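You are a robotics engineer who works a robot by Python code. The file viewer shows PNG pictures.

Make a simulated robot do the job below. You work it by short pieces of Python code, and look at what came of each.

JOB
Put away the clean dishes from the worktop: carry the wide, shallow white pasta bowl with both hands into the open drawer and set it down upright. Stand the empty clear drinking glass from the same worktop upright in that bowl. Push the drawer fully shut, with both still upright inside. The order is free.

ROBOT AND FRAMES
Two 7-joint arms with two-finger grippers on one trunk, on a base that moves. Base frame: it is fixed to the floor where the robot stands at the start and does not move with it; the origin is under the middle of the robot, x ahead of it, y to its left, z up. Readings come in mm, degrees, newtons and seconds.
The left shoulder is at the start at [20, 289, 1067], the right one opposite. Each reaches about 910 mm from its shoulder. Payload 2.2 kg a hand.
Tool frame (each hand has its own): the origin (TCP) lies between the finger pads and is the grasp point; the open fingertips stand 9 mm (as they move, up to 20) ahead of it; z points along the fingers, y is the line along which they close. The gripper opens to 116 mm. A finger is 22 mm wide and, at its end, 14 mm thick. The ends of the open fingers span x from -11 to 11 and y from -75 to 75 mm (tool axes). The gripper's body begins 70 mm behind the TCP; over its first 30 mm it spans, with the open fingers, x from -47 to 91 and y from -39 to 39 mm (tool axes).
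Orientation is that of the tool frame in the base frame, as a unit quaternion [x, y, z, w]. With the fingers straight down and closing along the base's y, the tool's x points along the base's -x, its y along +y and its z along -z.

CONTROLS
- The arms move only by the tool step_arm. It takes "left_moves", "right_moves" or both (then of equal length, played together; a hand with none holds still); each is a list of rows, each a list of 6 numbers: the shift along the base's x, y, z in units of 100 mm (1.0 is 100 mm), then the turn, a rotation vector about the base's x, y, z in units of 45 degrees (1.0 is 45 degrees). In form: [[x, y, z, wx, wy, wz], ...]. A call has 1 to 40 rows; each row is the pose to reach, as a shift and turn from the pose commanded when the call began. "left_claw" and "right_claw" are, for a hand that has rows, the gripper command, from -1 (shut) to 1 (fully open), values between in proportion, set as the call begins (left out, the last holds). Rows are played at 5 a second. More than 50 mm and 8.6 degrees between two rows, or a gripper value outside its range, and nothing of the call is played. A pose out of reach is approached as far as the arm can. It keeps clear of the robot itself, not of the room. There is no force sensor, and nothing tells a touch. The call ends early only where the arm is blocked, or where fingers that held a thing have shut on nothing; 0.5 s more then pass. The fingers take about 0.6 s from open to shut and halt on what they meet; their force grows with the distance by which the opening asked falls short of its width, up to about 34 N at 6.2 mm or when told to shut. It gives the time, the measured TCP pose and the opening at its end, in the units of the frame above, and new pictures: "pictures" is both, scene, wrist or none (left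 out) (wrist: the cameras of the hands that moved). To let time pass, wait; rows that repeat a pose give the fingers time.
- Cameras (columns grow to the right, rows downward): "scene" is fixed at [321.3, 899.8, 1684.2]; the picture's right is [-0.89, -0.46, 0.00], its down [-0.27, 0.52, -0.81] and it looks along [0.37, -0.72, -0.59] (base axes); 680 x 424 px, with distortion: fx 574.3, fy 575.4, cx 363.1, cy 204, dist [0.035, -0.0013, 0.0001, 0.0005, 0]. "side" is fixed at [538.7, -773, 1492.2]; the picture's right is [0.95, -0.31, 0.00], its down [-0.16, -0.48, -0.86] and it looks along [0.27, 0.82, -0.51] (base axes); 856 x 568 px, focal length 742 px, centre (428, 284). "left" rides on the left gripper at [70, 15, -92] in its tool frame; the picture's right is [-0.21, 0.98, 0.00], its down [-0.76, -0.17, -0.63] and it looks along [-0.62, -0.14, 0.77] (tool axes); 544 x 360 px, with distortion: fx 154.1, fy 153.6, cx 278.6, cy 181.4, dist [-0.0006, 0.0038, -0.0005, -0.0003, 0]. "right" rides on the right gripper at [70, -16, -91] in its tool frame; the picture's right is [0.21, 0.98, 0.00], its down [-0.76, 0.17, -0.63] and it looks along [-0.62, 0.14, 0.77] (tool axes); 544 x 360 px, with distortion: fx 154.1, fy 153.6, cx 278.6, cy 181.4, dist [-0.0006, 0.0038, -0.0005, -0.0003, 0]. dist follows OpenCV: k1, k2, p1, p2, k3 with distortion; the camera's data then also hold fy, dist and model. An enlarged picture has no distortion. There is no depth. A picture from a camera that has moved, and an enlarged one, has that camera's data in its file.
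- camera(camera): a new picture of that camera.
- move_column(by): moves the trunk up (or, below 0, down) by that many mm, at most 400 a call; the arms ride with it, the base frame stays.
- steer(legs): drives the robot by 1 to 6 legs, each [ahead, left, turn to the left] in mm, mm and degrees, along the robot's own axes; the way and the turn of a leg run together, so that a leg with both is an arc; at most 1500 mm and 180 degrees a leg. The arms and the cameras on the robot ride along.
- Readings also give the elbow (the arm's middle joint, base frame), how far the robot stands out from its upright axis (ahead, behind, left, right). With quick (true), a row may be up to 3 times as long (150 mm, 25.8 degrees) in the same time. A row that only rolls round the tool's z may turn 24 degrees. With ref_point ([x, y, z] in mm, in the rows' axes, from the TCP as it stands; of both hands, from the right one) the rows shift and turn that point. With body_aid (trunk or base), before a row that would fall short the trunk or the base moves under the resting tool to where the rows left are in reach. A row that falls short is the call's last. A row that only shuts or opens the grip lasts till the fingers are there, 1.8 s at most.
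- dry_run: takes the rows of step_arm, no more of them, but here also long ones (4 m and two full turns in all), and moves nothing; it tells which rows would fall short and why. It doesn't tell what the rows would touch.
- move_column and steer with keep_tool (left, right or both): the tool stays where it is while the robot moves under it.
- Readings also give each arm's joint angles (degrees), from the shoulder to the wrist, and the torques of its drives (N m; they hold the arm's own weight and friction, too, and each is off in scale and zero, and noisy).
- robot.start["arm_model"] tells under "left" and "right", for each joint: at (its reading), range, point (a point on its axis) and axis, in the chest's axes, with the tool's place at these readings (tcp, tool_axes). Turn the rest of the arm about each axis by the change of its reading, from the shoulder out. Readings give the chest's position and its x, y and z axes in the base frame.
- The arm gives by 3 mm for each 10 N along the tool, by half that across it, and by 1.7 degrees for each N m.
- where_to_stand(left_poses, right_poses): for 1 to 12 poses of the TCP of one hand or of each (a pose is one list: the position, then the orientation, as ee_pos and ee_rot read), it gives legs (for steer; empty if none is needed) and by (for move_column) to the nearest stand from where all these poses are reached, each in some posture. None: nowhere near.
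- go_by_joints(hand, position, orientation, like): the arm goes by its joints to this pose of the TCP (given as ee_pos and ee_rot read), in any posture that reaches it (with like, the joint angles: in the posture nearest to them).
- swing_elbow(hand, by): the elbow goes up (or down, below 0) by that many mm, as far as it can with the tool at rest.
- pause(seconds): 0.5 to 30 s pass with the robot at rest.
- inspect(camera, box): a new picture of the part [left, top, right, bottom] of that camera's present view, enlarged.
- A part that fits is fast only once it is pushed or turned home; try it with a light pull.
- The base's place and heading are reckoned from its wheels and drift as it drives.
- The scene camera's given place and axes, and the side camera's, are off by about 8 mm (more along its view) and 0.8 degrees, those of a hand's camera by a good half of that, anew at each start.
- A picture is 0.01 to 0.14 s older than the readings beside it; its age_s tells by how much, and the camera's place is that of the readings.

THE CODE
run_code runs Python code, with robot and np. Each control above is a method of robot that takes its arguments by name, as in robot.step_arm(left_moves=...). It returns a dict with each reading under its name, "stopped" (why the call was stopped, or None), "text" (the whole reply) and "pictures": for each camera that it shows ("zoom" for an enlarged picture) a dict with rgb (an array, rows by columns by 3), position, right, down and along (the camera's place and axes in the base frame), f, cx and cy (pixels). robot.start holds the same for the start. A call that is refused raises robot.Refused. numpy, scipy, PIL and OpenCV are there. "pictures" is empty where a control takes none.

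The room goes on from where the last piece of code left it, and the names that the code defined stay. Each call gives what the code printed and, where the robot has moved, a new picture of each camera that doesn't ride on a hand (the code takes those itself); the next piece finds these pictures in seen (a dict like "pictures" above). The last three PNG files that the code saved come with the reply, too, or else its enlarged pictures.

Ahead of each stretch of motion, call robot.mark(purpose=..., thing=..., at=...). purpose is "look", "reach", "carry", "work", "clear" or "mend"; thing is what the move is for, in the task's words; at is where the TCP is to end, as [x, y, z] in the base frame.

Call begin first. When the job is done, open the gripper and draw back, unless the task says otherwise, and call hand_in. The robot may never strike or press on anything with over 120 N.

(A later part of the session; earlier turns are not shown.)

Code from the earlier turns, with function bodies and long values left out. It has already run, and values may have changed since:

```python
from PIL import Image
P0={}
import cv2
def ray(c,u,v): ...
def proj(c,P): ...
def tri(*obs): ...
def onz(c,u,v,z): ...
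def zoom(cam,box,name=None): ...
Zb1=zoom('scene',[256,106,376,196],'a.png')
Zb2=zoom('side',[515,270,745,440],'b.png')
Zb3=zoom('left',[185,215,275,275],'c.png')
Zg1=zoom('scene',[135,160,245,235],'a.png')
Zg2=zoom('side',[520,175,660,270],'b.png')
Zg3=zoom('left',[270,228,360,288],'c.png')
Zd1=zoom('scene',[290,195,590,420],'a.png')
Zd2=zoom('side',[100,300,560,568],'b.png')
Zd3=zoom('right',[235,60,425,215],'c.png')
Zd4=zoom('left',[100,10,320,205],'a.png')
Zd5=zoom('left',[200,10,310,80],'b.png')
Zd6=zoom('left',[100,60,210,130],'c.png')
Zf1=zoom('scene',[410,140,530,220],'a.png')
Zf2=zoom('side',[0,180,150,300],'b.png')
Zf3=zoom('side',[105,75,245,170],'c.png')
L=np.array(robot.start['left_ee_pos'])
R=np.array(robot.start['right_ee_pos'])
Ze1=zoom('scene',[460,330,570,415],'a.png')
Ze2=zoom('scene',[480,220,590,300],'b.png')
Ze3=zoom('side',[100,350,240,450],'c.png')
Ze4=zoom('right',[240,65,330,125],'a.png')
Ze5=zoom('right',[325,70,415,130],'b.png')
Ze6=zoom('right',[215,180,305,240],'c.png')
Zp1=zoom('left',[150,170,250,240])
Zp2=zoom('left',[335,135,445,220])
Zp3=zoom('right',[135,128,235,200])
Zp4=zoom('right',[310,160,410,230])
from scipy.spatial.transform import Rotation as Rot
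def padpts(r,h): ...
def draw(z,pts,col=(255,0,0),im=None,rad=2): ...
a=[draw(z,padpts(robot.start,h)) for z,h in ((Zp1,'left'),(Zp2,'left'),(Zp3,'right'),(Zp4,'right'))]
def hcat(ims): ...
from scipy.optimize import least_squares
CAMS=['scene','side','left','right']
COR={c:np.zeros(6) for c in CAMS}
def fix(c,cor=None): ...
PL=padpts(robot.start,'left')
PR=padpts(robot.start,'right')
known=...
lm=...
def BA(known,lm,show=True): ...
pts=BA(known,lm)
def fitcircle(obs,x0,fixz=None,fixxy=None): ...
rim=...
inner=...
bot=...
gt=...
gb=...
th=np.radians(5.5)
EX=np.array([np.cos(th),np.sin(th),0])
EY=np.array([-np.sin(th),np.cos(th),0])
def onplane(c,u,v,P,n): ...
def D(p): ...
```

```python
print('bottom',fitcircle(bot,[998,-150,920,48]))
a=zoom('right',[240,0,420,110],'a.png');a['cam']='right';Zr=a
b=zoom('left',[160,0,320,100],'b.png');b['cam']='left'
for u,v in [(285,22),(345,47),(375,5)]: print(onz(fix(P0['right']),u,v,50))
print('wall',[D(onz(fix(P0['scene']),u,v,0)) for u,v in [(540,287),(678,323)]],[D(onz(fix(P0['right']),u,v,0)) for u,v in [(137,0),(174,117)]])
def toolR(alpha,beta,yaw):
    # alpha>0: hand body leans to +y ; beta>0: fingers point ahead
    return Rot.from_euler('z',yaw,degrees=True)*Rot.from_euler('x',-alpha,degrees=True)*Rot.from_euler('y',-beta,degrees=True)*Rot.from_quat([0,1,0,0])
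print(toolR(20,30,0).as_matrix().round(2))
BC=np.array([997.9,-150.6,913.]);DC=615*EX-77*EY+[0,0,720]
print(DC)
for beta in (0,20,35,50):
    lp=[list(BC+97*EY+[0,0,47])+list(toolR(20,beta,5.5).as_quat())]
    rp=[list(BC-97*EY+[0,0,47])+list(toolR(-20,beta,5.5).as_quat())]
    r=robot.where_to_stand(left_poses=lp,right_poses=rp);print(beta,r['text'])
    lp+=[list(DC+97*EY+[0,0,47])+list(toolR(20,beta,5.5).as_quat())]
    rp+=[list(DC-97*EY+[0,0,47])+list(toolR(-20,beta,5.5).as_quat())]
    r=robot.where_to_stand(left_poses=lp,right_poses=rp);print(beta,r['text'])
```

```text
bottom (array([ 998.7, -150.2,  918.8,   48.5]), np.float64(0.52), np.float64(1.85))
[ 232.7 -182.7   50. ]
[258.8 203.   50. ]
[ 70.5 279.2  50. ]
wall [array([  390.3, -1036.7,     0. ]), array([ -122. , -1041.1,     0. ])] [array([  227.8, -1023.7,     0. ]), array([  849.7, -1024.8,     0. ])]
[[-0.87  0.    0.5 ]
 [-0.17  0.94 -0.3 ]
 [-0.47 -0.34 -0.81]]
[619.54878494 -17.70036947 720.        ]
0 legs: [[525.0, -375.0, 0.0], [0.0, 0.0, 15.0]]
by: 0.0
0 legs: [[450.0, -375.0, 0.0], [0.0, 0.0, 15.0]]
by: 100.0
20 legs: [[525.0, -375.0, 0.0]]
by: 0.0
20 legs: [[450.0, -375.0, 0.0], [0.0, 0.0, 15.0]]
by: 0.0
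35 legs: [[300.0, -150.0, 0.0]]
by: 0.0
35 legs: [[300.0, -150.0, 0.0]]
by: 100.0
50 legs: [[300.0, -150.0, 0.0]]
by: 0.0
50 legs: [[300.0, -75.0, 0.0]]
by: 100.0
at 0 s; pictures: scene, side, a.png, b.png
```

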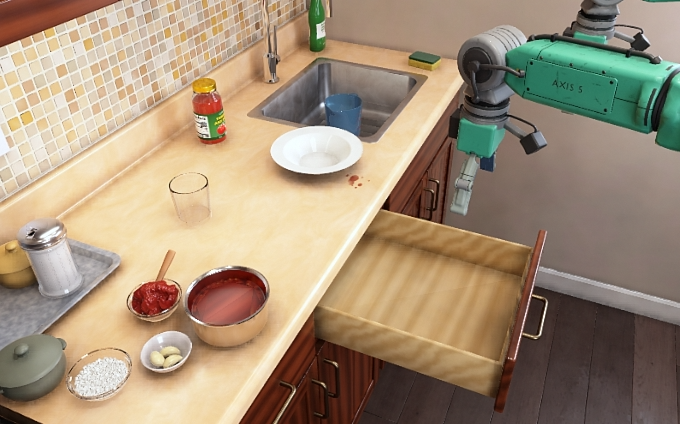

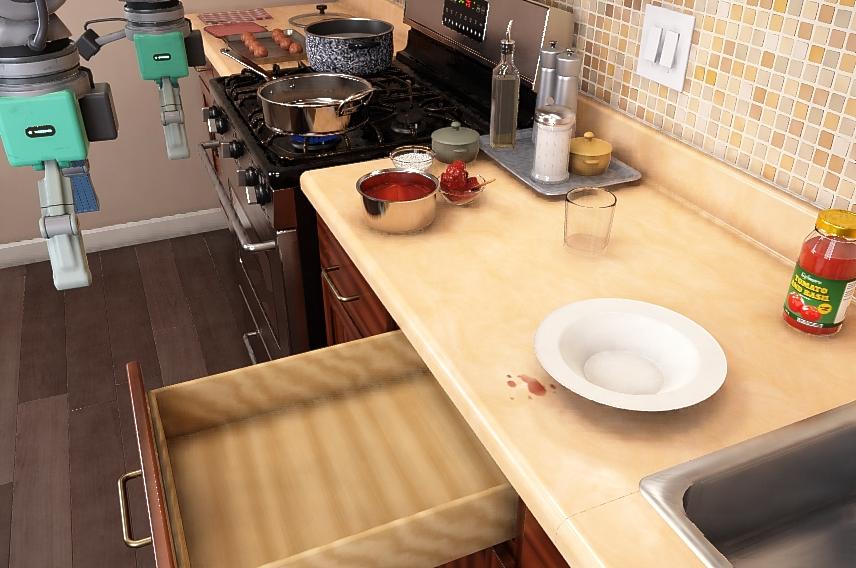

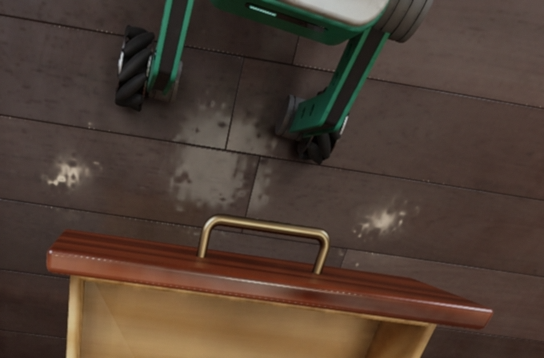

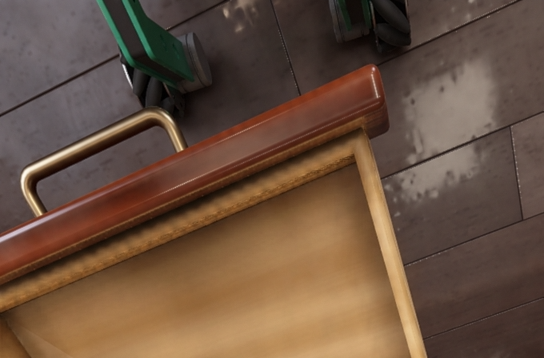

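```python
AM=robot.start['arm_model']
def FK(h,q,full=False):
    m=AM[h];Rm=np.eye(3);t=np.zeros(3);J=[]
    for i in range(7):
        p=np.array(m['point'][i]);a=np.array(m['axis'][i]);a=a/np.linalg.norm(a)
        J.append(Rm@p+t)
        Ri=Rot.from_rotvec(a*np.radians(q[i]-m['at'][i])).as_matrix()
        t=t+Rm@(p-Ri@p);Rm=Rm@Ri
    P=Rm@np.array(m['tcp'])+t;O=Rm@np.array(m['tool_axes']).T
    return (P,O,J) if full else (P,O)
def IK(h,P,Rt,base,q0,w=0.02):
    Rb=Rot.from_euler('z',base[3],degrees=True).as_matrix()
    Pl=Rb.T@(np.array(P)-np.array(base[:3]));Ol=Rb.T@Rt.as_matrix()
    rg=np.array(AM[h]['range'])
    def res(q):
        p,o=FK(h,q);return np.concatenate([p-Pl,200*Rot.from_matrix(o@Ol.T).as_rotvec(),w*(q-np.array(q0))])
    s=least_squares(res,np.clip(q0,rg[:,0]+.1,rg[:,1]-.1),bounds=(rg[:,0],rg[:,1]))
    return s.x,np.linalg.norm(s.fun[:6])
def W(dx,dy,z): return dx*EX+dy*EY+np.array([0,0,z])
sc=fix(P0['scene'])
for z in (700,773,850):
    print(z,[(y,next(x for x in range(400,-200,-2) if proj(sc,[x,y,z])[0,0]>680),int(proj(sc,[100,y,z])[0,1])) for y in (-150,0,100,200)])
print(D(BC))
for bx,by,dz in ((250,-210,60),(270,-240,60)):
  base=list(W(bx+7,by,1065+dz))+[5.5]
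  for beta in (10,15,20,25):
    for h,s in (('left',1),('right',-1)):
        q,e=IK(h,BC+s*97*EY+[0,0,47],toolR(s*20,beta,5.5),base,AM[h]['at'])
        q2,e2=IK(h,W(630,-77+s*97,767),toolR(s*20,beta,5.5),base,q)
        print(bx,by,beta,h,q.round(0),round(e,1),q2.round(0),round(e2,1))
```

```text
700 [(-150, 116, 357), (0, 106, 414), (100, 100, 458), (200, 96, 509)]
773 [(-150, 138, 334), (0, 128, 390), (100, 122, 434), (200, 116, 486)]
850 [(-150, 160, 307), (0, 150, 362), (100, 144, 407), (200, 138, 458)]
[ 978.9 -245.6  913. ]
250 -210 10 left [108.  -9.  18.  34.   3. -60.  13.] 0.0 [121.  20.  10. 128. -12.  13.   1.] 0.0
250 -210 10 right [110.   2.  26.  42.  -7. -58.  10.] 0.0 [122. -22.  28. 112.  10.  11.  23.] 0.0
250 -210 15 left [113.  -8.  18.  45.   2. -49.  13.] 0.0 [121.  19.   9. 131. -13.  22.   2.] 0.0
250 -210 15 right [114.   3.  26.  51.  -9. -48.  12.] 0.0 [122. -23.  29. 115.  16.  19.  18.] 0.0
250 -210 20 left [116.  -7.  18.  53.   2. -40.  14.] 0.0 [119.  18.   8. 133. -14.  31.   3.] 0.0
250 -210 20 right [117.   4.  25.  59. -10. -39.  14.] 0.0 [  85.   11.   64.  116. -137.  -60.  126.] 0.0
250 -210 25 left [119.  -7.  17.  59.   1. -31.  15.] 0.0 [118.  16.   7. 135. -15.  40.   5.] 0.0
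250 -210 25 right [119.   4.  24.  65. -12. -30.  17.] 0.0 [  85.   10.   63.  118. -143.  -64.  131.] 0.0
270 -240 10 left [115.  -4.  19.  49.   3. -53.  10.] 0.0 [122.  25.   6. 131. -14.  14.  -4.] 0.0
270 -240 10 right [114.   0.  26.  50.  -7. -53.  14.] 0.0 [121. -23.  33. 112.  30.  14.   4.] 0.0
270 -240 15 left [118.  -3.  19.  57.   2. -44.  11.] 0.0 [122.  25.   5. 134. -16.  23.  -3.] 0.0
270 -240 15 right [117.   1.  26.  58.  -9. -44.  16.] 0.0 [  87.    6.   64.  113. -130.  -56.  126.] 0.0
270 -240 20 left [121.  -3.  19.  63.   2. -35.  12.] 0.0 [120.  24.   5. 136. -17.  31.  -1.] 0.0
270 -240 20 right [120.   2.  25.  64. -10. -35.  18.] 0.0 [  87.    5.   63.  115. -136.  -61.  132.] 0.0
270 -240 25 left [123.  -3.  18.  69.   1. -26.  13.] 0.0 [118.  23.   4. 138. -19.  41.   0.] 0.0
270 -240 25 right [122.   1.  23.  70. -11. -26.  20.] 0.0 [  87.    3.   61.  116. -142.  -65.  138.] 0.0
at 0 s; pictures: none, as the robot has not moved
```

```python
robot.mark(purpose='reach',thing='white pasta bowl',at=[778,8,1186])
r=robot.steer(legs=[[252,-90,-4.4]]);print(r['text'])
```

```text
clock: 2.4
left_ee_pos: [777.3, 9.3, 1184.8]
left_ee_rot: [0.036, 0.999, 0.001, -0.001]
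left_gripper_width: 114.6
left_joint angles: [156.5, -5.4, 15.9, 69.6, -1.6, -86.3, 16.8]
left_joint torques: [18.1, 3.73, 0.7, -8.76, -0.05, 0.12, -0.01]
left_elbow: [461.2, 131.8, 1386.1]
right_ee_pos: [670.6, -315.7, 1221.3]
right_ee_rot: [0.037, 0.999, 0.001, 0.0]
right_gripper_width: 114.2
right_joint angles: [168.4, 5.4, 23.9, 84.5, -9.5, -86.9, 23.1]
right_joint torques: [13.18, 1.8, 2.32, -8.77, 0.04, -0.03, 0.02]
right_elbow: [347.0, -419.0, 1417.9]
trunk travel left (down, up): [-210.0, 280.0]
robot x, y, heading: [252.2, -97.2, -4.3]
stands out: [568.0, 305.0, 350.0, 380.0]
chest position: [251.6, -100.0, 1065.9]
chest axes: [[0.9973, -0.0739, -0.0032], [0.0739, 0.9973, 0.0006], [0.0032, -0.0008, 1.0]]
at 2 s; pictures: scene, side
```

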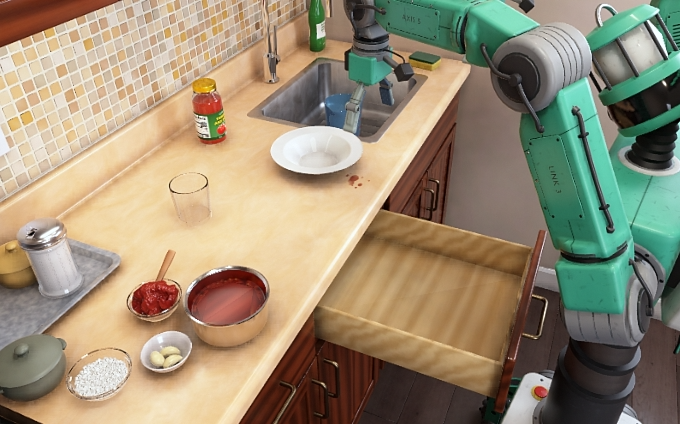

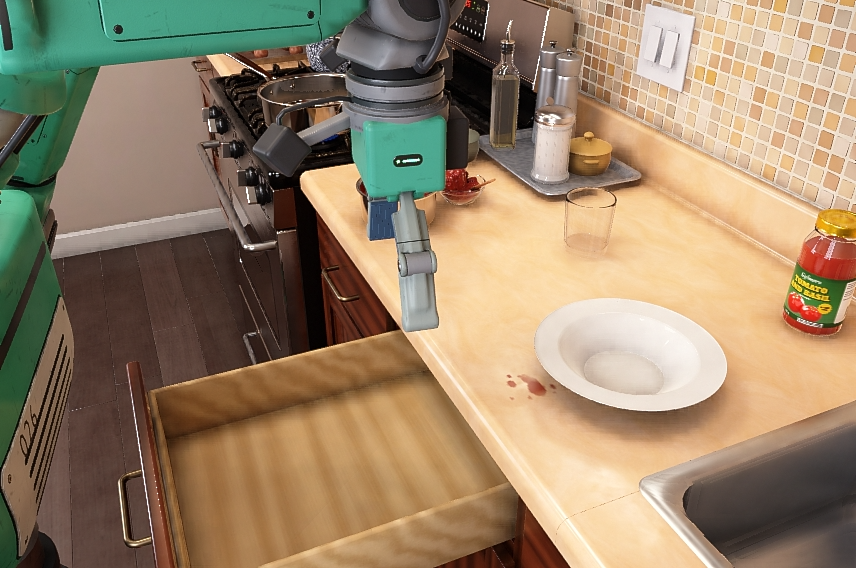

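```python
S=r
def cam(c):
    z=robot.camera(camera=c)['pictures'][c];z['cam']=c;return z
def zoomat(c,P,half,name=None):
    f=cam(c);u,v=proj(fix(f),P)[0];H,Wd=f['rgb'].shape[:2];hv=half*H/Wd
    u=min(max(u,half),Wd-half);v=min(max(v,hv),H-hv)
    z=zoom(c,[int(u-half),int(v-hv),int(u+half),int(v+hv)],name);z['cam']=c;return z
def circ(C,R,z,n=60): return np.array([[C[0]+R*np.cos(t),C[1]+R*np.sin(t),z] for t in np.linspace(0,2*np.pi,n,endpoint=False)])
def bowlpts(C): return np.vstack([circ(C,113,C[2]+44.4),circ(C,83,C[2]+41.5),circ(C,48.5,C[2]+5.8,30)])
ST=np.array([pts[k] for k in ('s1','s2','s3','s4')])
Hl=zoomat('left',BC+[-30,0,30],70);Hr=zoomat('right',BC+[-30,0,30],70)
Image.fromarray(hcat([draw(fix(z),np.vstack([bowlpts(BC),ST]),(0,0,255),rad=1) for z in (Hl,Hr)])).save('a.png')
Sr=zoomat('side',np.array(S['right_ee_pos'])+[-20,0,50],200)
Image.fromarray(draw(fix(Sr),padpts(S,'right'))).save('b.png')
Sl=zoomat('scene',np.array(S['left_ee_pos'])+[-20,0,50],80)
Image.fromarray(draw(fix(Sl),padpts(S,'left'))).save('c.png')
```

```text
at 2 s; pictures: a.png, b.png, c.png
```

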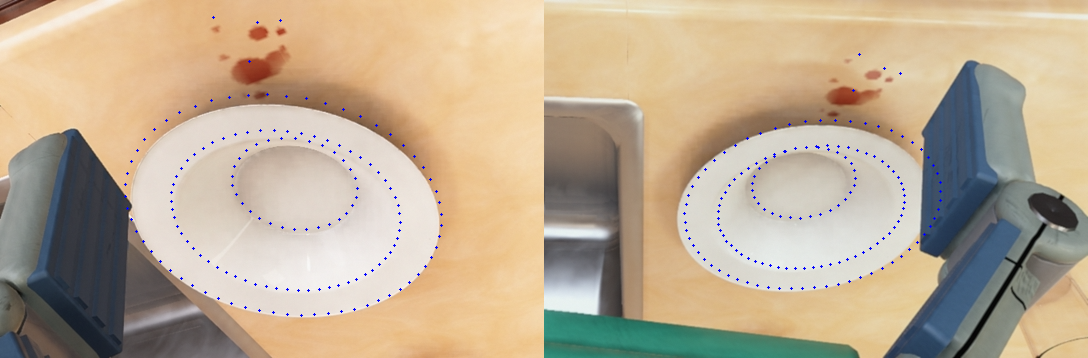

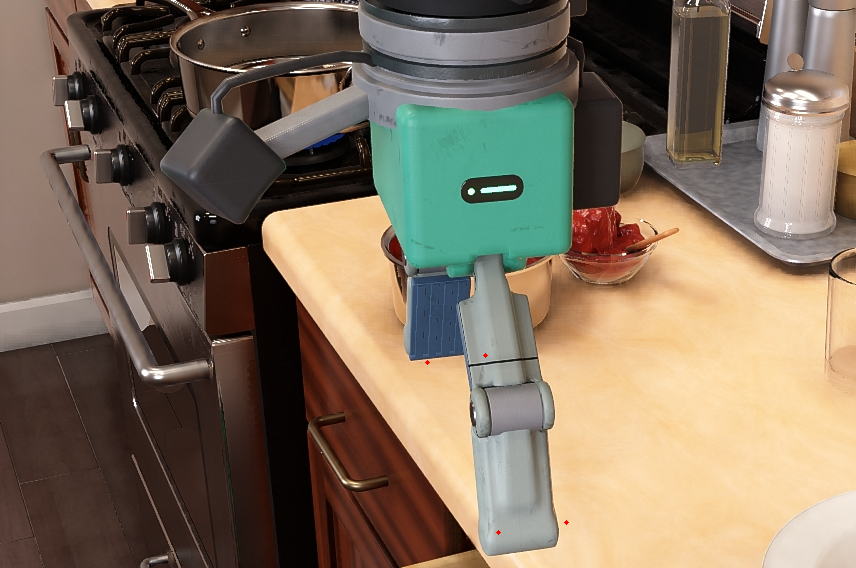

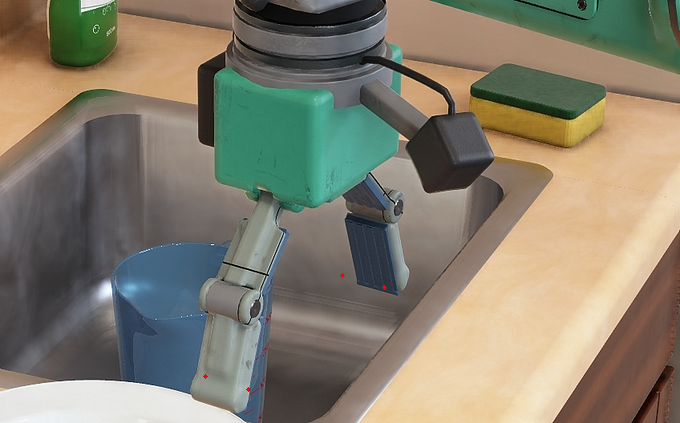

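```python
# cameras/known points of stage 1 (after the drive) are mapped to the start frame by a drift
DR={0:np.zeros(3),1:np.zeros(3)};PIV=np.array([750.,-100,0])
def tow(P,st,dr=None):
    d=(dr or DR)[st];return Rot.from_euler('z',d[2],degrees=True).apply(np.array(P,float)-PIV)+PIV+[d[0],d[1],0]
def too(P,st):
    d=DR[st];return Rot.from_euler('z',-d[2],degrees=True).apply(np.array(P,float)-PIV-[d[0],d[1],0])+PIV
def fix(c,cor=None,dr=None):
    p=(cor or COR)[c['cam']]
    A=np.stack([c['right'],c['down'],c['along']],1).astype(float)
    B=A@Rot.from_rotvec(np.radians(p[3:])).as_matrix();o=np.array(c['position'])+A@p[:3]
    st=c.get('st',0)
    if st and c['cam'] in('left','right'):
        o=tow(o,st,dr);B=Rot.from_euler('z',(dr or DR)[st][2],degrees=True).as_matrix()@B
    d=dict(c);d['position']=o;d['right'],d['down'],d['along']=B.T
    return d
for z in (Hl,Hr,Sr,Sl): z['st']=1
known1=known+[(Sr,411,360,padpts(S,'right')[2]),(Sl,398,295,padpts(S,'left')[0]),(Sl,356,283,padpts(S,'left')[1])]
lm['s1']+=[(Hl,252,70),(Hr,842-544,96)];lm['s2']+=[(Hl,258,33),(Hr,873-544,74.5)]
lm['s3']+=[(Hl,281,31),(Hr,889-544,80)];lm['s4']+=[(Hl,215,29),(Hr,848-544,60.5)]
def BA(known,lm,show=True):
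    names=[k for k in lm if len(lm[k])>1];ns=len(DR)-1;o0=24+3*ns
    x0=np.concatenate([COR[c] for c in CAMS]+[DR[i+1] for i in range(ns)]+[tri(*[(fix(c),u,v) for c,u,v in lm[k]])[0] for k in names])
    def err(c,u,v,P,cor,dr):
        o,d=ray(fix(c,cor,dr),u,v);w=P-o;return w-d*(w@d)
    def unp(x): return {c:x[6*i:6*i+6] for i,c in enumerate(CAMS)},{0:np.zeros(3),**{i+1:x[24+3*i:27+3*i] for i in range(ns)}}
    def res(x):
        cor,dr=unp(x);r=[]
        for c in CAMS:
            s=1 if c in('scene','side') else .6
            r+=list(cor[c]/(s*np.array([6,6,20,.6,.6,.6])))
        for c,u,v,P in known: r+=list(err(c,u,v,tow(P,c.get('st',0),dr),cor,dr)/(0.7 if c['cam'] in('left','right') else 1.5))
        for i,k in enumerate(names):
            for c,u,v in lm[k]: r+=list(err(c,u,v,x[o0+3*i:o0+3+3*i],cor,dr)/1.2)
        return np.array(r)
    s=least_squares(res,x0,loss='soft_l1',f_scale=2,max_nfev=25)
    cor,dr=unp(s.x);COR.update(cor);DR.update(dr)
    pts={k:s.x[o0+3*i:o0+3+3*i] for i,k in enumerate(names)}
    if show:
        for c in CAMS: print(c,COR[c].round(2))
        print(DR)
        for k in names: print(k,pts[k].round(1),[round(float(np.linalg.norm(err(c,u,v,pts[k],COR,DR))),1) for c,u,v in lm[k]])
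        print([round(float(np.linalg.norm(err(c,u,v,tow(P,c.get('st',0)),COR,DR))),1) for c,u,v,P in known])
    return pts
pts=BA(known1,lm)
rim1=[(Hl,[(132,205),(265,104),(441,222),(300,317),(180,127),(370,132),(400,292),(200,289)]),(Hr,[(677-544,218),(815-544,125),(790-544,292),(720-544,155),(890-544,143),(880-544,270),(710-544,271)])]
print(fitcircle(rim,[998,-150,957,113]),fitcircle(rim1,[998,-150,957,113]),fitcircle(rim+rim1,[998,-150,957,113]))
print(fitcircle(inner,[998,-150,957,83]),fitcircle(bot,[998,-150,920,48]))
def intool(c,u,v,r,h,axis,val):
    Rm=Rot.from_quat(r[h+'_ee_rot']).as_matrix();T=np.array(r[h+'_ee_pos'])
    c=dict(c);c['st']=0
    o,d=ray(fix(c),u,v);o=Rm.T@(o-T);d=Rm.T@d;return (o+d*(val-o[axis])/d[axis]).round(1)
print('pad L',[intool(Zp1,u,v,robot.start,'left',1,-57.3) for u,v in [(227,38),(300,137),(184,232),(287,333)]])
print('pad R',[intool(Zp4,u,v,robot.start,'right',1,57.1) for u,v in [(241,38),(179,137),(255,189),(176,290)]])
print('knuckle',[intool(Zp4,u,v,robot.start,'right',0,12) for u,v in [(351,238),(410,265),(316,76),(326,190)]],[intool(Zp2,u,v,robot.start,'left',0,12) for u,v in [(363,230),(457,258),(296,45),(333,190)]])
```

```text
scene [  0.79 -12.93  28.67  -0.41  -0.18  -0.51]
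side [-8.66 -2.48 10.38 -0.8   0.61 -0.03]
left [-0.23 -3.4  21.22  0.37  0.15 -0.13]
right [-0.35  3.35  7.57 -0.37  0.13  0.34]
{0: array([0., 0., 0.]), 1: array([-7.92720574,  3.6604271 ,  0.44441383])}
s1 [ 887.7 -136.1  909.8] [0.6, 0.4, 1.4, 0.9, 2.1, 1.1]
s2 [ 862.5 -118.3  910.2] [0.3, 0.3, 0.6, 0.2, 0.7, 0.7]
s3 [ 865.5 -103.3  910.3] [0.4, 0.3, 0.7, 0.2, 0.9, 0.7]
s4 [ 851.7 -143.6  910.3] [0.4, 0.5, 0.8, 0.5, 0.4, 0.6]
gt [1117.9  163.1  999.4] [0.8, 1.0, 1.8]
dLF [432.2 136.5 804.6] [0.8, 0.1, 1.0]
dRF [ 463.9 -206.1  807.6] [0.6, 0.6]
pL [409.9 159.5 849.7] [0.2, 0.6, 0.3]
pR [ 448.4 -234.5  848.6] [0.5, 0.5]
hL [383.4  13.8 772.8] [0.6, 0.2, 0.5, 1.1]
hR [394.  -96.1 773.7] [1.1, 2.4, 1.5, 1.0]
[1.5, 1.5, 1.1, 1.5, 0.6, 1.1, 0.8, 1.2, 1.1, 0.9, 4.5, 0.6, 1.1, 0.9]
(array([ 998.5, -150.2,  954.5,  113.1]), np.float64(0.62), np.float64(2.84)) (array([1001.3, -147.6,  951.2,  113.2]), np.float64(1.4), np.float64(5.21)) (array([ 998.5, -149.7,  954.4,  113. ]), np.float64(1.13), np.float64(7.33))
(array([ 998.7, -149.9,  951.6,   83. ]), np.float64(0.44), np.float64(1.53)) (array([ 999.3, -149.5,  915.4,   48.7]), np.float64(0.51), np.float64(1.37))
pad L [array([ 10. , -57.3,   7.8]), array([ -8.9, -57.3,   8.1]), array([ -0. , -57.3, -16.3]), array([-22.7, -57.3, -15.6])]
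pad R [array([10.5, 57.1,  8.2]), array([-9.3, 57.1,  8. ]), array([ -0.8,  57.1, -12. ]), array([-23.9,  57.1, -11.7])]
knuckle [array([ 12. ,  51.8, -32.6]), array([ 12. ,  57.2, -35.4]), array([12. , 63.7, -1.2]), array([ 12. ,  52.6, -25.4])] [array([ 12. ,  52.9, -32.8]), array([ 12. ,  57.2, -37.2]), array([12. , 64.5, -1.9]), array([ 12. ,  53.7, -27.4])]
at 2 s; pictures: none, as the robot has not moved
```

```python
from scipy.spatial.transform import Slerp
from scipy.interpolate import PchipInterpolator
BCw=np.array([998.7,-149.8,910.3]);B1=too(BCw,1);print(B1)
HD=-4.3;YD=5.55-DR[1][2]
def pose(r,h): return np.array(r[h+'_ee_pos'],float),Rot.from_quat(r[h+'_ee_rot'])
CMD={h:pose(S,h) for h in('left','right')}
def row(h,p,Rr): return list((np.array(p)-CMD[h][0])/100)+list(np.degrees((Rr*CMD[h][1].inv()).as_rotvec())/45)
def plan(way,step=38,deg=6.5,nmin=3):
    hs=list(way);Wp={h:[CMD[h]]+[(np.array(p,float),q) for p,q in way[h]] for h in hs};m=len(Wp[hs[0]])
    seg=[max(max(np.linalg.norm(Wp[h][i+1][0]-Wp[h][i][0])/step,np.degrees((Wp[h][i+1][1]*Wp[h][i][1].inv()).magnitude())/deg) for h in hs)+1e-6 for i in range(m-1)]
    s=np.concatenate([[0],np.cumsum(seg)]);n=max(nmin,int(np.ceil(s[-1]))+2)
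    v=np.minimum(1,np.minimum(np.arange(1,n+1),np.arange(n,0,-1))/3.);t=np.minimum(np.cumsum(v)/v.sum()*s[-1],s[-1])
    out={}
    for h in hs:
        P=PchipInterpolator(s,np.array([w[0] for w in Wp[h]]))(t);Q=Slerp(s,Rot.concatenate([w[1] for w in Wp[h]]))(t)
        out[h+'_moves']=[[float(x) for x in row(h,P[i],Q[i])] for i in range(n)]
    return out
def go(way,claw={},pictures=None,**k):
    global S
    a=plan(way,**k)
    for h,c in claw.items(): a[h+'_claw']=c
    if pictures: a['pictures']=pictures
    S=robot.step_arm(**a)
    for h in way:
        CMD[h]=(np.array(way[h][-1][0],float),way[h][-1][1])
        p,q=pose(S,h);print(h,'err',(p-CMD[h][0]).round(1),np.degrees((q*CMD[h][1].inv()).as_rotvec()).round(1))
    print(S['stopped'],S['text'])
def ax(yaw): y=np.radians(yaw);return np.array([np.cos(y),np.sin(y),0]),np.array([-np.sin(y),np.cos(y),0])
def both(C,yaw,rr=97,hh=47,back=0,al=20,be=15):
    ex,ey=ax(yaw);return {h:(np.array(C)+s*rr*ey-back*ex+[0,0,hh],toolR(s*al,be,yaw)) for h,s in(('left',1),('right',-1))}
def seq(*a): return {h:[x[h] for x in a] for h in a[0]}
claw=lambda w: w/116*2-1
D1=too(W(630,-77,720),1);print(D1)
for be in (10,15,20):
    wy=seq(both(B1,HD,110,110,25,be=be),both(B1,HD,be=be),both(B1+[0,0,60],HD,be=be),both([D1[0],D1[1],950],YD,be=be),both(D1,YD,be=be))
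    a=plan(wy,step=48,deg=8);print(be,len(a['left_moves']),robot.dry_run(**a)['text'])
    for h in wy: print(IK(h,*wy[h][1],list(S['chest position'])+[HD],S[h+'_joint angles'])[0].round(0))
G1=too([1118,163,985],1)
for be in (35,45,50):
    print(be,robot.dry_run(**plan({'left':[(G1,toolR(0,be,-2))]}))['text'],IK('left',G1,toolR(0,be,-2),list(S['chest position'])+[HD],S['left_joint angles']))
```

```text
[1006.20482522 -155.44932394  910.3       ]
[643.03127913 -19.09098353 720.        ]
10 26 left hand would fall short: row 10, 11, 12 (row 10: the arm is stretched; short by 53.0 mm and 0.0 degrees; another posture of the arm reaches the last pose; with body_aid the robot looks for a place from which the rows are in reach)
right hand would fall short: row 10, 11, 12, 13 (row 10: the arm is stretched; short by 55.0 mm and 0.0 degrees; another posture of the arm reaches the last pose; with body_aid the robot looks for a place from which the rows are in reach)
[101.  -8.  17.  10.   2. -75.  11.]
[101.  -8.  25.  10.  -5. -75.  12.]
15 26 left hand would fall short: row 12 (row 12: the arm is stretched; short by 23.0 mm and 0.0 degrees; another posture of the arm reaches the last pose; with body_aid the robot looks for a place from which the rows are in reach)
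right hand would fall short: row 12 (row 12: the arm is stretched; short by 23.0 mm and 1.0 degrees; another posture of the arm reaches the last pose; with body_aid the robot looks for a place from which the rows are in reach)
[104.  -8.  18.  17.   1. -69.  12.]
[103.  -7.  26.  16.  -7. -69.  13.]
20 26 left hand would fall short: row 23, 24 (row 23: joint 4 at its end (1 is at the shoulder); short by 35.0 mm and 0.0 degrees; another posture of the arm reaches the last pose; with body_aid the robot looks for a place from which the rows are in reach)
[113.  -6.  18.  36.   2. -54.  12.]
[112.  -3.  25.  36.  -8. -54.  15.]
35 left hand would fall short: row 12, 13, 14 (row 12: the arm is stretched; short by 8.0 mm and 1.0 degrees; no clear posture reaches the last pose from here; it does with the base 100.0 mm ahead and 0.0 to the left; it does with the tool turned by [-1.0, -30.0, 0.0] degrees about the base axes; with body_aid the robot looks for a place from which the rows are in reach) (array([101.24625432,   2.72090784,   6.1729575 ,  10.29049477,
        -7.16292492, -53.05378476,   0.90581955]), np.float64(16.706748329937056))
45 every row is in reach (array([108.07657009,   3.9698369 ,   7.51430321,  27.13006244,
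       -11.09624099, -36.45275529,   3.64240758]), np.float64(0.019397400195866717))
50 every row is in reach (array([112.4150384 ,   4.28480151,   5.99459064,  38.28386315,
       -12.35584393, -24.69597311,   6.15470133]), np.float64(0.008870645992512841))
at 2 s; pictures: scene, side
```

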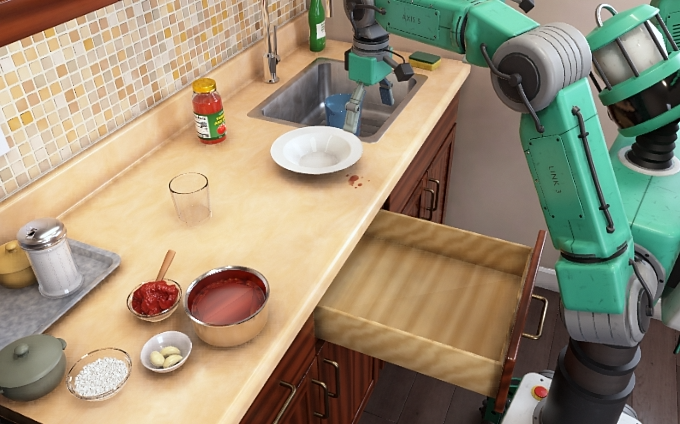

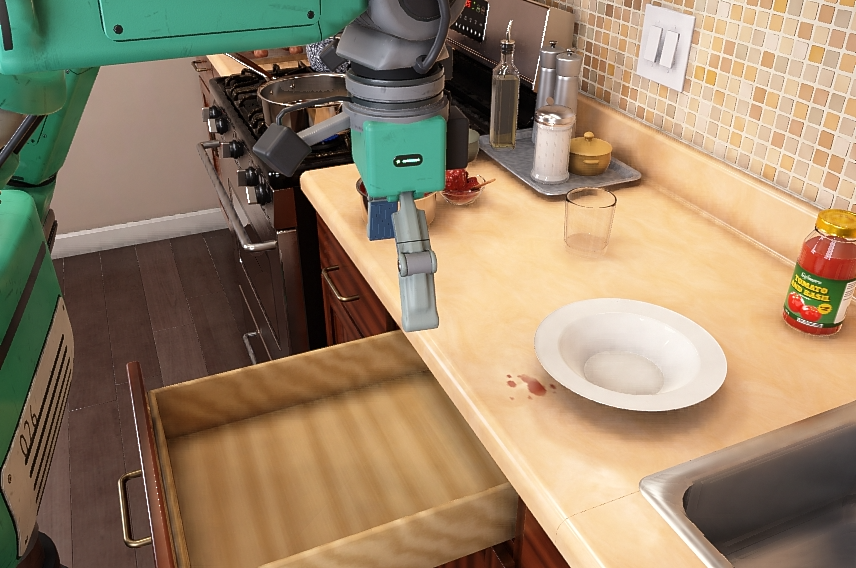

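```python
hov=both(B1,HD,113,112,22,be=20)
robot.mark(purpose='reach',thing='white pasta bowl',at=[float(x) for x in hov['left'][0]])
S=robot.move_column(by=100);CMD={h:pose(S,h) for h in('left','right')}
print(S['chest position'],CMD['left'][0],CMD['right'][0])
wy=seq(hov,both(B1,HD,be=20),both(B1+[-10,0,50],HD,be=20),both(too(W(700,-95,950),1),2,be=20),both(too(W(650,-77,890),1),4,be=20),both(too(W(640,-77,720),1),YD,be=20))
d=robot.dry_run(**plan(wy,step=48,deg=8));print(d['text'])
print(robot.dry_run(**plan(seq(hov)))['text'])
```

```text
[253.6, -99.2, 1165.6] [ 778.1   10.5 1285.5] [ 672.5 -314.  1318.2]
every row is in reach
every row is in reach
at 4 s; pictures: scene, side
```

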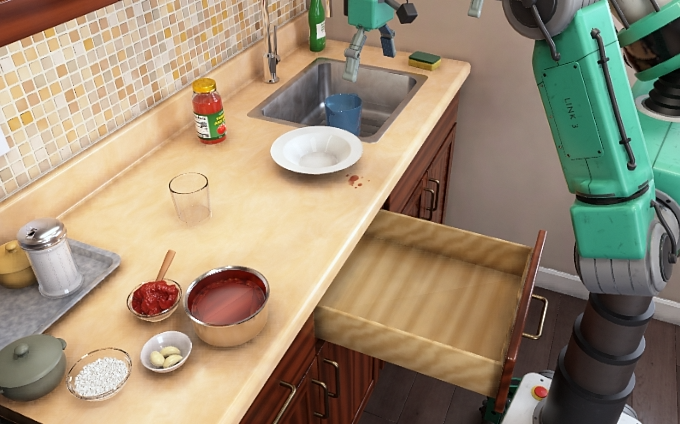

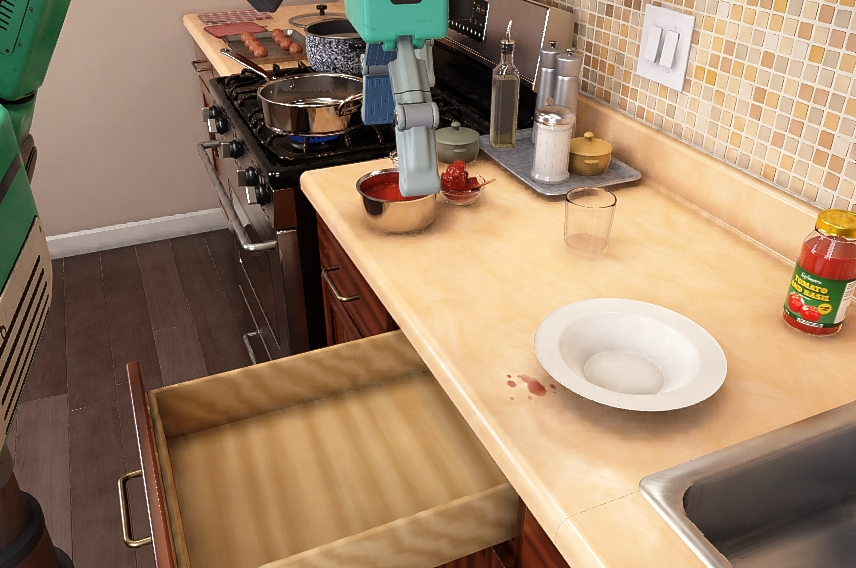

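```python
robot.mark(purpose='reach',thing='white pasta bowl',at=[float(x) for x in hov['left'][0]])
go(seq(hov),claw={'left':claw(60),'right':claw(60)},step=42)
Sh=S
Hl2=cam('left');Hr2=cam('right')
Hl2=zoom('left',[140,95,400,267]);Hl2['cam']='left';Hr2=zoom('right',[160,95,420,267]);Hr2['cam']='right'
for z in (Hl2,Hr2): z['st']=1
ST=np.array([pts[k] for k in ('s1','s2','s3','s4')])
Image.fromarray(hcat([draw(fix(z),np.vstack([bowlpts(BCw),ST]),(0,0,255),rad=1) for z in (Hl2,Hr2)])).save('a.png')
Sr2=zoomat('side',BCw+[0,0,90],190);Sl2=zoomat('scene',BCw+[0,0,90],100)
for z in (Sl2,Sr2): z['st']=1
pp=tow(np.vstack([padpts(S,'right'),padpts(S,'left')]),1)
Image.fromarray(draw(fix(Sr2),pp)).save('b.png');Image.fromarray(draw(fix(Sl2),pp)).save('c.png')
```

```text
left err [-0.1 -1.3  0.7] [-0.1 -0.1 -0.1]
right err [-1.  -0.8  3.3] [-0.1  0.1  0.1]
None clock: 8.0
left_ee_pos: [992.6, -42.4, 1023.0]
left_ee_rot: [0.007, 0.97, -0.178, 0.165]
left_gripper_width: 58.8
left_joint angles: [119.3, -2.2, 17.6, 54.9, 2.4, -41.8, 9.5]
left_joint torques: [26.33, 1.87, 2.7, -9.11, 0.22, 0.44, 0.01]
left_elbow: [619.3, 139.0, 1319.6]
right_ee_pos: [974.8, -267.3, 1025.6]
right_ee_rot: [0.066, 0.968, 0.164, 0.176]
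right_gripper_width: 58.9
right_joint angles: [118.6, 0.9, 24.0, 55.1, -7.8, -42.4, 15.0]
right_joint torques: [24.31, 1.48, 3.81, -8.97, 0.23, 0.35, 0.0]
right_elbow: [579.6, -408.6, 1317.9]
left joints allow a turn about the tool's z of: [210.0, -180.0]
right joints allow a turn about the tool's z of: [180.0, -210.0]
trunk travel left (down, up): [-310.0, 180.0]
robot x, y, heading: [252.2, -97.0, -4.3]
stands out: [755.0, 305.0, 348.0, 354.0]
chest position: [255.3, -99.8, 1165.9]
chest axes: [[0.9973, -0.0739, -0.0055], [0.0739, 0.9973, 0.0001], [0.0055, -0.0005, 1.0]]
at 8 s; pictures: scene, side, a.png, b.png, c.png
```

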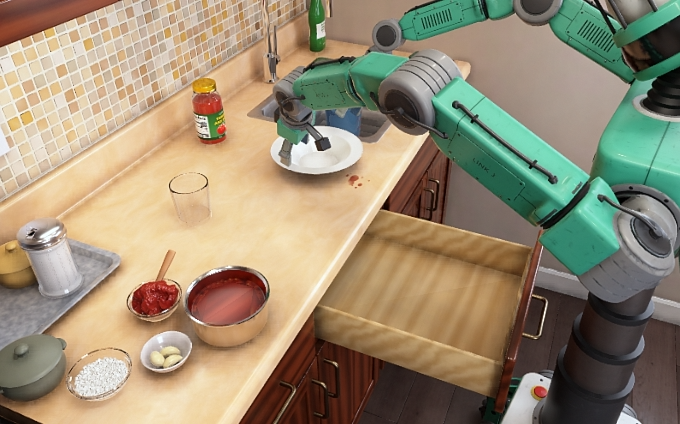

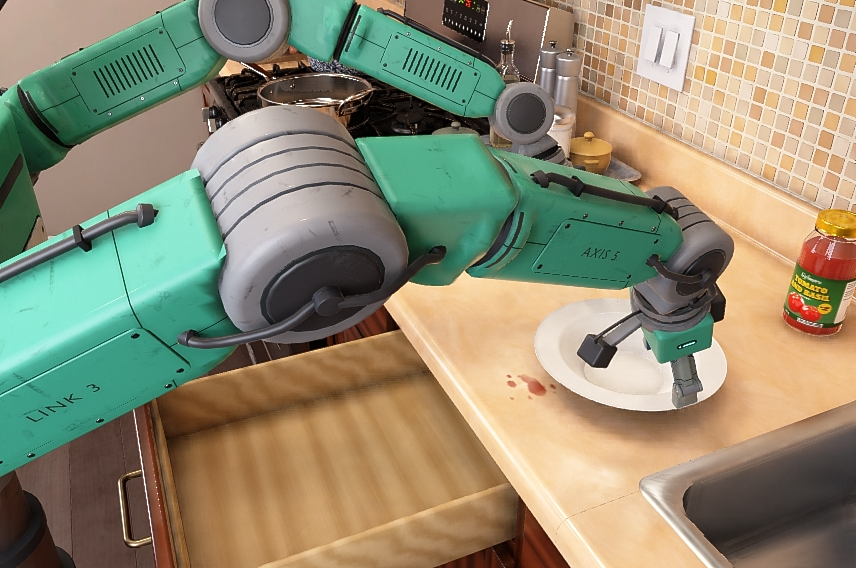

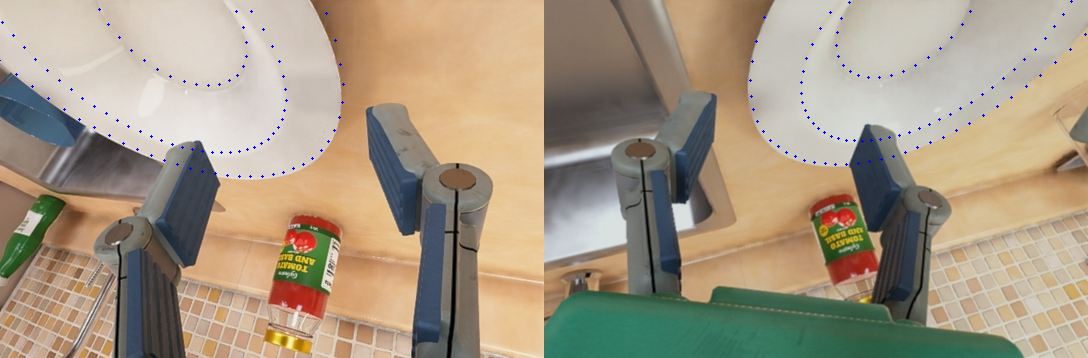

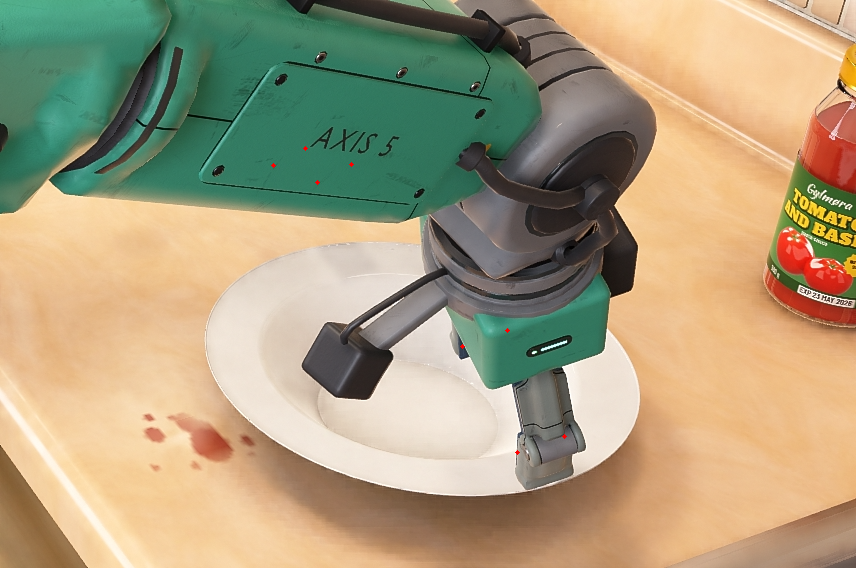

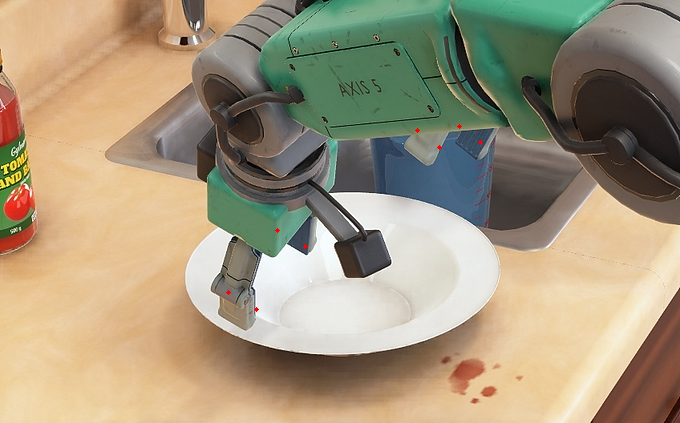

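```python
for z,h,P in ((Hl2,'left',[(200,141,10),(219,181,-10),(155,228,10),(190,266,-10),(367,108,10),(369,155,-10),(402,183,10),(399,230,-10),(118,234,12),(457,179,12)]),
              (Hr2,'right',[(716-544,94,10),(712-544,141,-10),(686-544,156,10),(689-544,202,-10),(864-544,125,10),(850-544,166,-10),(888-544,193,10),(862-544,231,-10),(638-544,149,12),(928-544,197,12)])):
    print(h,[intool(z,u,v,S,h,0,x).tolist() for u,v,x in P])
print('open',[intool(Zp1,u,v,robot.start,'left',0,x) for u,v,x in [(227,38,10),(300,137,-10),(184,232,10),(287,333,-10),(65,293,12)]])
print('open',[intool(Zp4,u,v,robot.start,'right',0,x) for u,v,x in [(241,38,10),(179,137,-10),(255,189,10),(176,290,-10),(351,238,12)]])
Hl3=zoom('left',[80,10,360,195],'a.png');Hl3['cam']='left';Hr3=zoom('right',[200,10,480,195],'b.png');Hr3['cam']='right'
for z in (Hl3,Hr3): z['st']=1
Image.fromarray(hcat([draw(fix(z),np.vstack([bowlpts(BCw),ST]),(0,0,255),rad=1) for z in (Hl3,Hr3)])).resize((1632,537),Image.LANCZOS).save('c.png')
```

```text
left [[10.0, -28.5, 17.8], [-10.0, -29.6, 20.9], [10.0, -31.1, -20.9], [-10.0, -31.5, -17.5], [10.0, 27.1, 18.2], [-10.0, 27.0, 20.8], [10.0, 27.8, -19.0], [-10.0, 28.0, -15.3], [12.0, -38.8, -23.1], [12.0, 37.8, -22.7]]
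right [[10.0, -31.7, 17.9], [-10.0, -32.0, 17.8], [10.0, -32.7, -20.2], [-10.0, -32.5, -16.9], [10.0, 23.1, 16.3], [-10.0, 24.6, 17.3], [10.0, 23.2, -21.6], [-10.0, 23.4, -18.4], [12.0, -43.5, -23.2], [12.0, 33.9, -23.0]]
open [array([ 10. , -57.3,   7.9]), array([-10. , -58.4,   9.4]), array([ 10. , -45.3, -26.2]), array([-10. , -46.3, -24.8]), array([ 12. , -51.9, -33.4])]
open [array([10. , 57.8,  9.1]), array([-10. ,  57.8,   8.9]), array([ 10. ,  45.2, -24.8]), array([-10. ,  45.9, -23.8]), array([ 12. ,  51.8, -32.6])]
at 8 s; pictures: a.png, b.png, c.png
```

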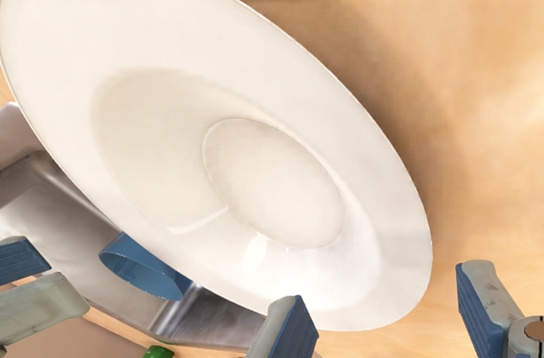

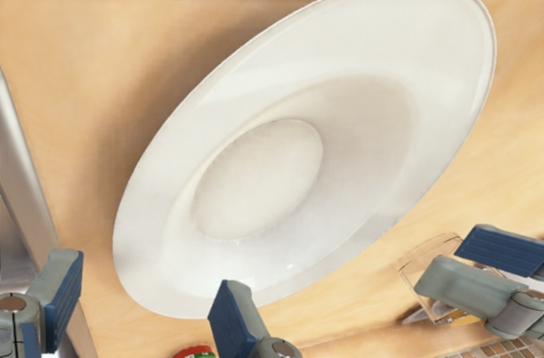

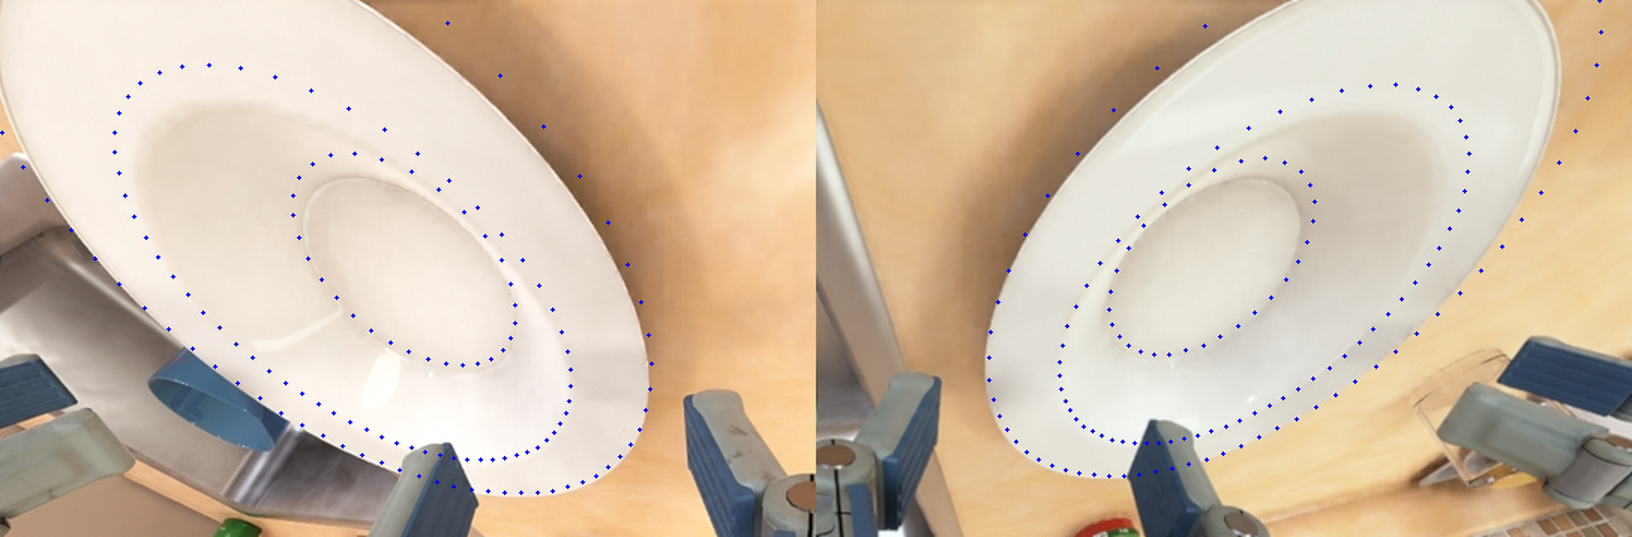

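```python
from scipy.ndimage import map_coordinates,gaussian_filter
def snap(z,P,rng=4):
    P=np.array(P,np.float32);(cx,cy),(a,b),an=cv2.fitEllipse(P);an=np.radians(an)
    Rm=np.array([[np.cos(an),-np.sin(an)],[np.sin(an),np.cos(an)]]);im=gaussian_filter(z['rgb'].astype(float),(.7,.7,0));out=[]
    for p in P:
        q=Rm.T@(p-[cx,cy]);n=Rm@(q/np.array([a,b])**2);n/=np.linalg.norm(n);t=np.arange(-rng,rng+.01,.25)
        v=map_coordinates(im[...,2],[p[1]+t*n[1],p[0]+t*n[0]],order=1,mode='nearest');g=-np.gradient(v);out.append(tuple(p+t[g.argmax()]*n))
    return out
rimL=snap(Hl3,[(245,4),(320,65),(373,124),(413,189),(432,250),(413,307),(347,331),(225,300),(133,238),(67,170),(20,103)])
rimR=snap(Hr3,[(305,6),(230,56),(170,118),(125,195),(113,250),(135,300),(190,319),(290,296),(360,253),(430,187),(480,108),(496,50)])
botL=[(202,150),(240,118),(300,141),(343,210),(308,248),(250,226),(215,188)]
botR=[(195,210),(212,164),(255,127),(298,119),(323,150),(300,203),(230,239)]
print(np.round(rimL,0).tolist(),np.round(rimR,0).tolist())
for o in ([(Hl3,rimL)],[(Hr3,rimR)],[(Hl3,rimL),(Hr3,rimR)]): print(fitcircle(o,[998,-150,954,113]))
print(fitcircle([(Hl3,botL),(Hr3,botR)],[998,-150,915,48]))
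Hx=zoom('left',[100,0,420,212],'a.png');Hx['cam']='left';Hx['st']=1
f1=cam('left');f2=cam('right');f1['st']=f2['st']=1
Image.fromarray(draw(fix(f1),ST,(0,0,255),rad=1)).resize((1088,720),Image.LANCZOS).save('a.png');Image.fromarray(draw(fix(f2),np.vstack([ST,circ(pts['gt'],39,1000,20)]),(0,0,255),rad=0)).resize((1088,720),Image.LANCZOS).save('b.png')
```

```text
[[245.0, 4.0], [322.0, 63.0], [376.0, 122.0], [416.0, 188.0], [432.0, 250.0], [413.0, 307.0], [347.0, 331.0], [226.0, 298.0], [132.0, 239.0], [64.0, 173.0], [20.0, 103.0]] [[305.0, 6.0], [229.0, 55.0], [168.0, 117.0], [123.0, 194.0], [113.0, 250.0], [135.0, 300.0], [190.0, 319.0], [289.0, 294.0], [359.0, 252.0], [432.0, 188.0], [482.0, 109.0], [496.0, 50.0]]
(array([ 905.2,   -2.4, 1064.7,    0. ]), np.float64(0.0), np.float64(0.0))
(array([ 876.5, -292.1, 1078.3,    0. ]), np.float64(0.0), np.float64(0.0))
(array([1004.6, -151.9,  954.2,  112.2]), np.float64(1.04), np.float64(3.41))
(array([1003.9, -150.8,  917. ,   47.5]), np.float64(0.71), np.float64(1.6))
at 8 s; pictures: a.png, b.png
```

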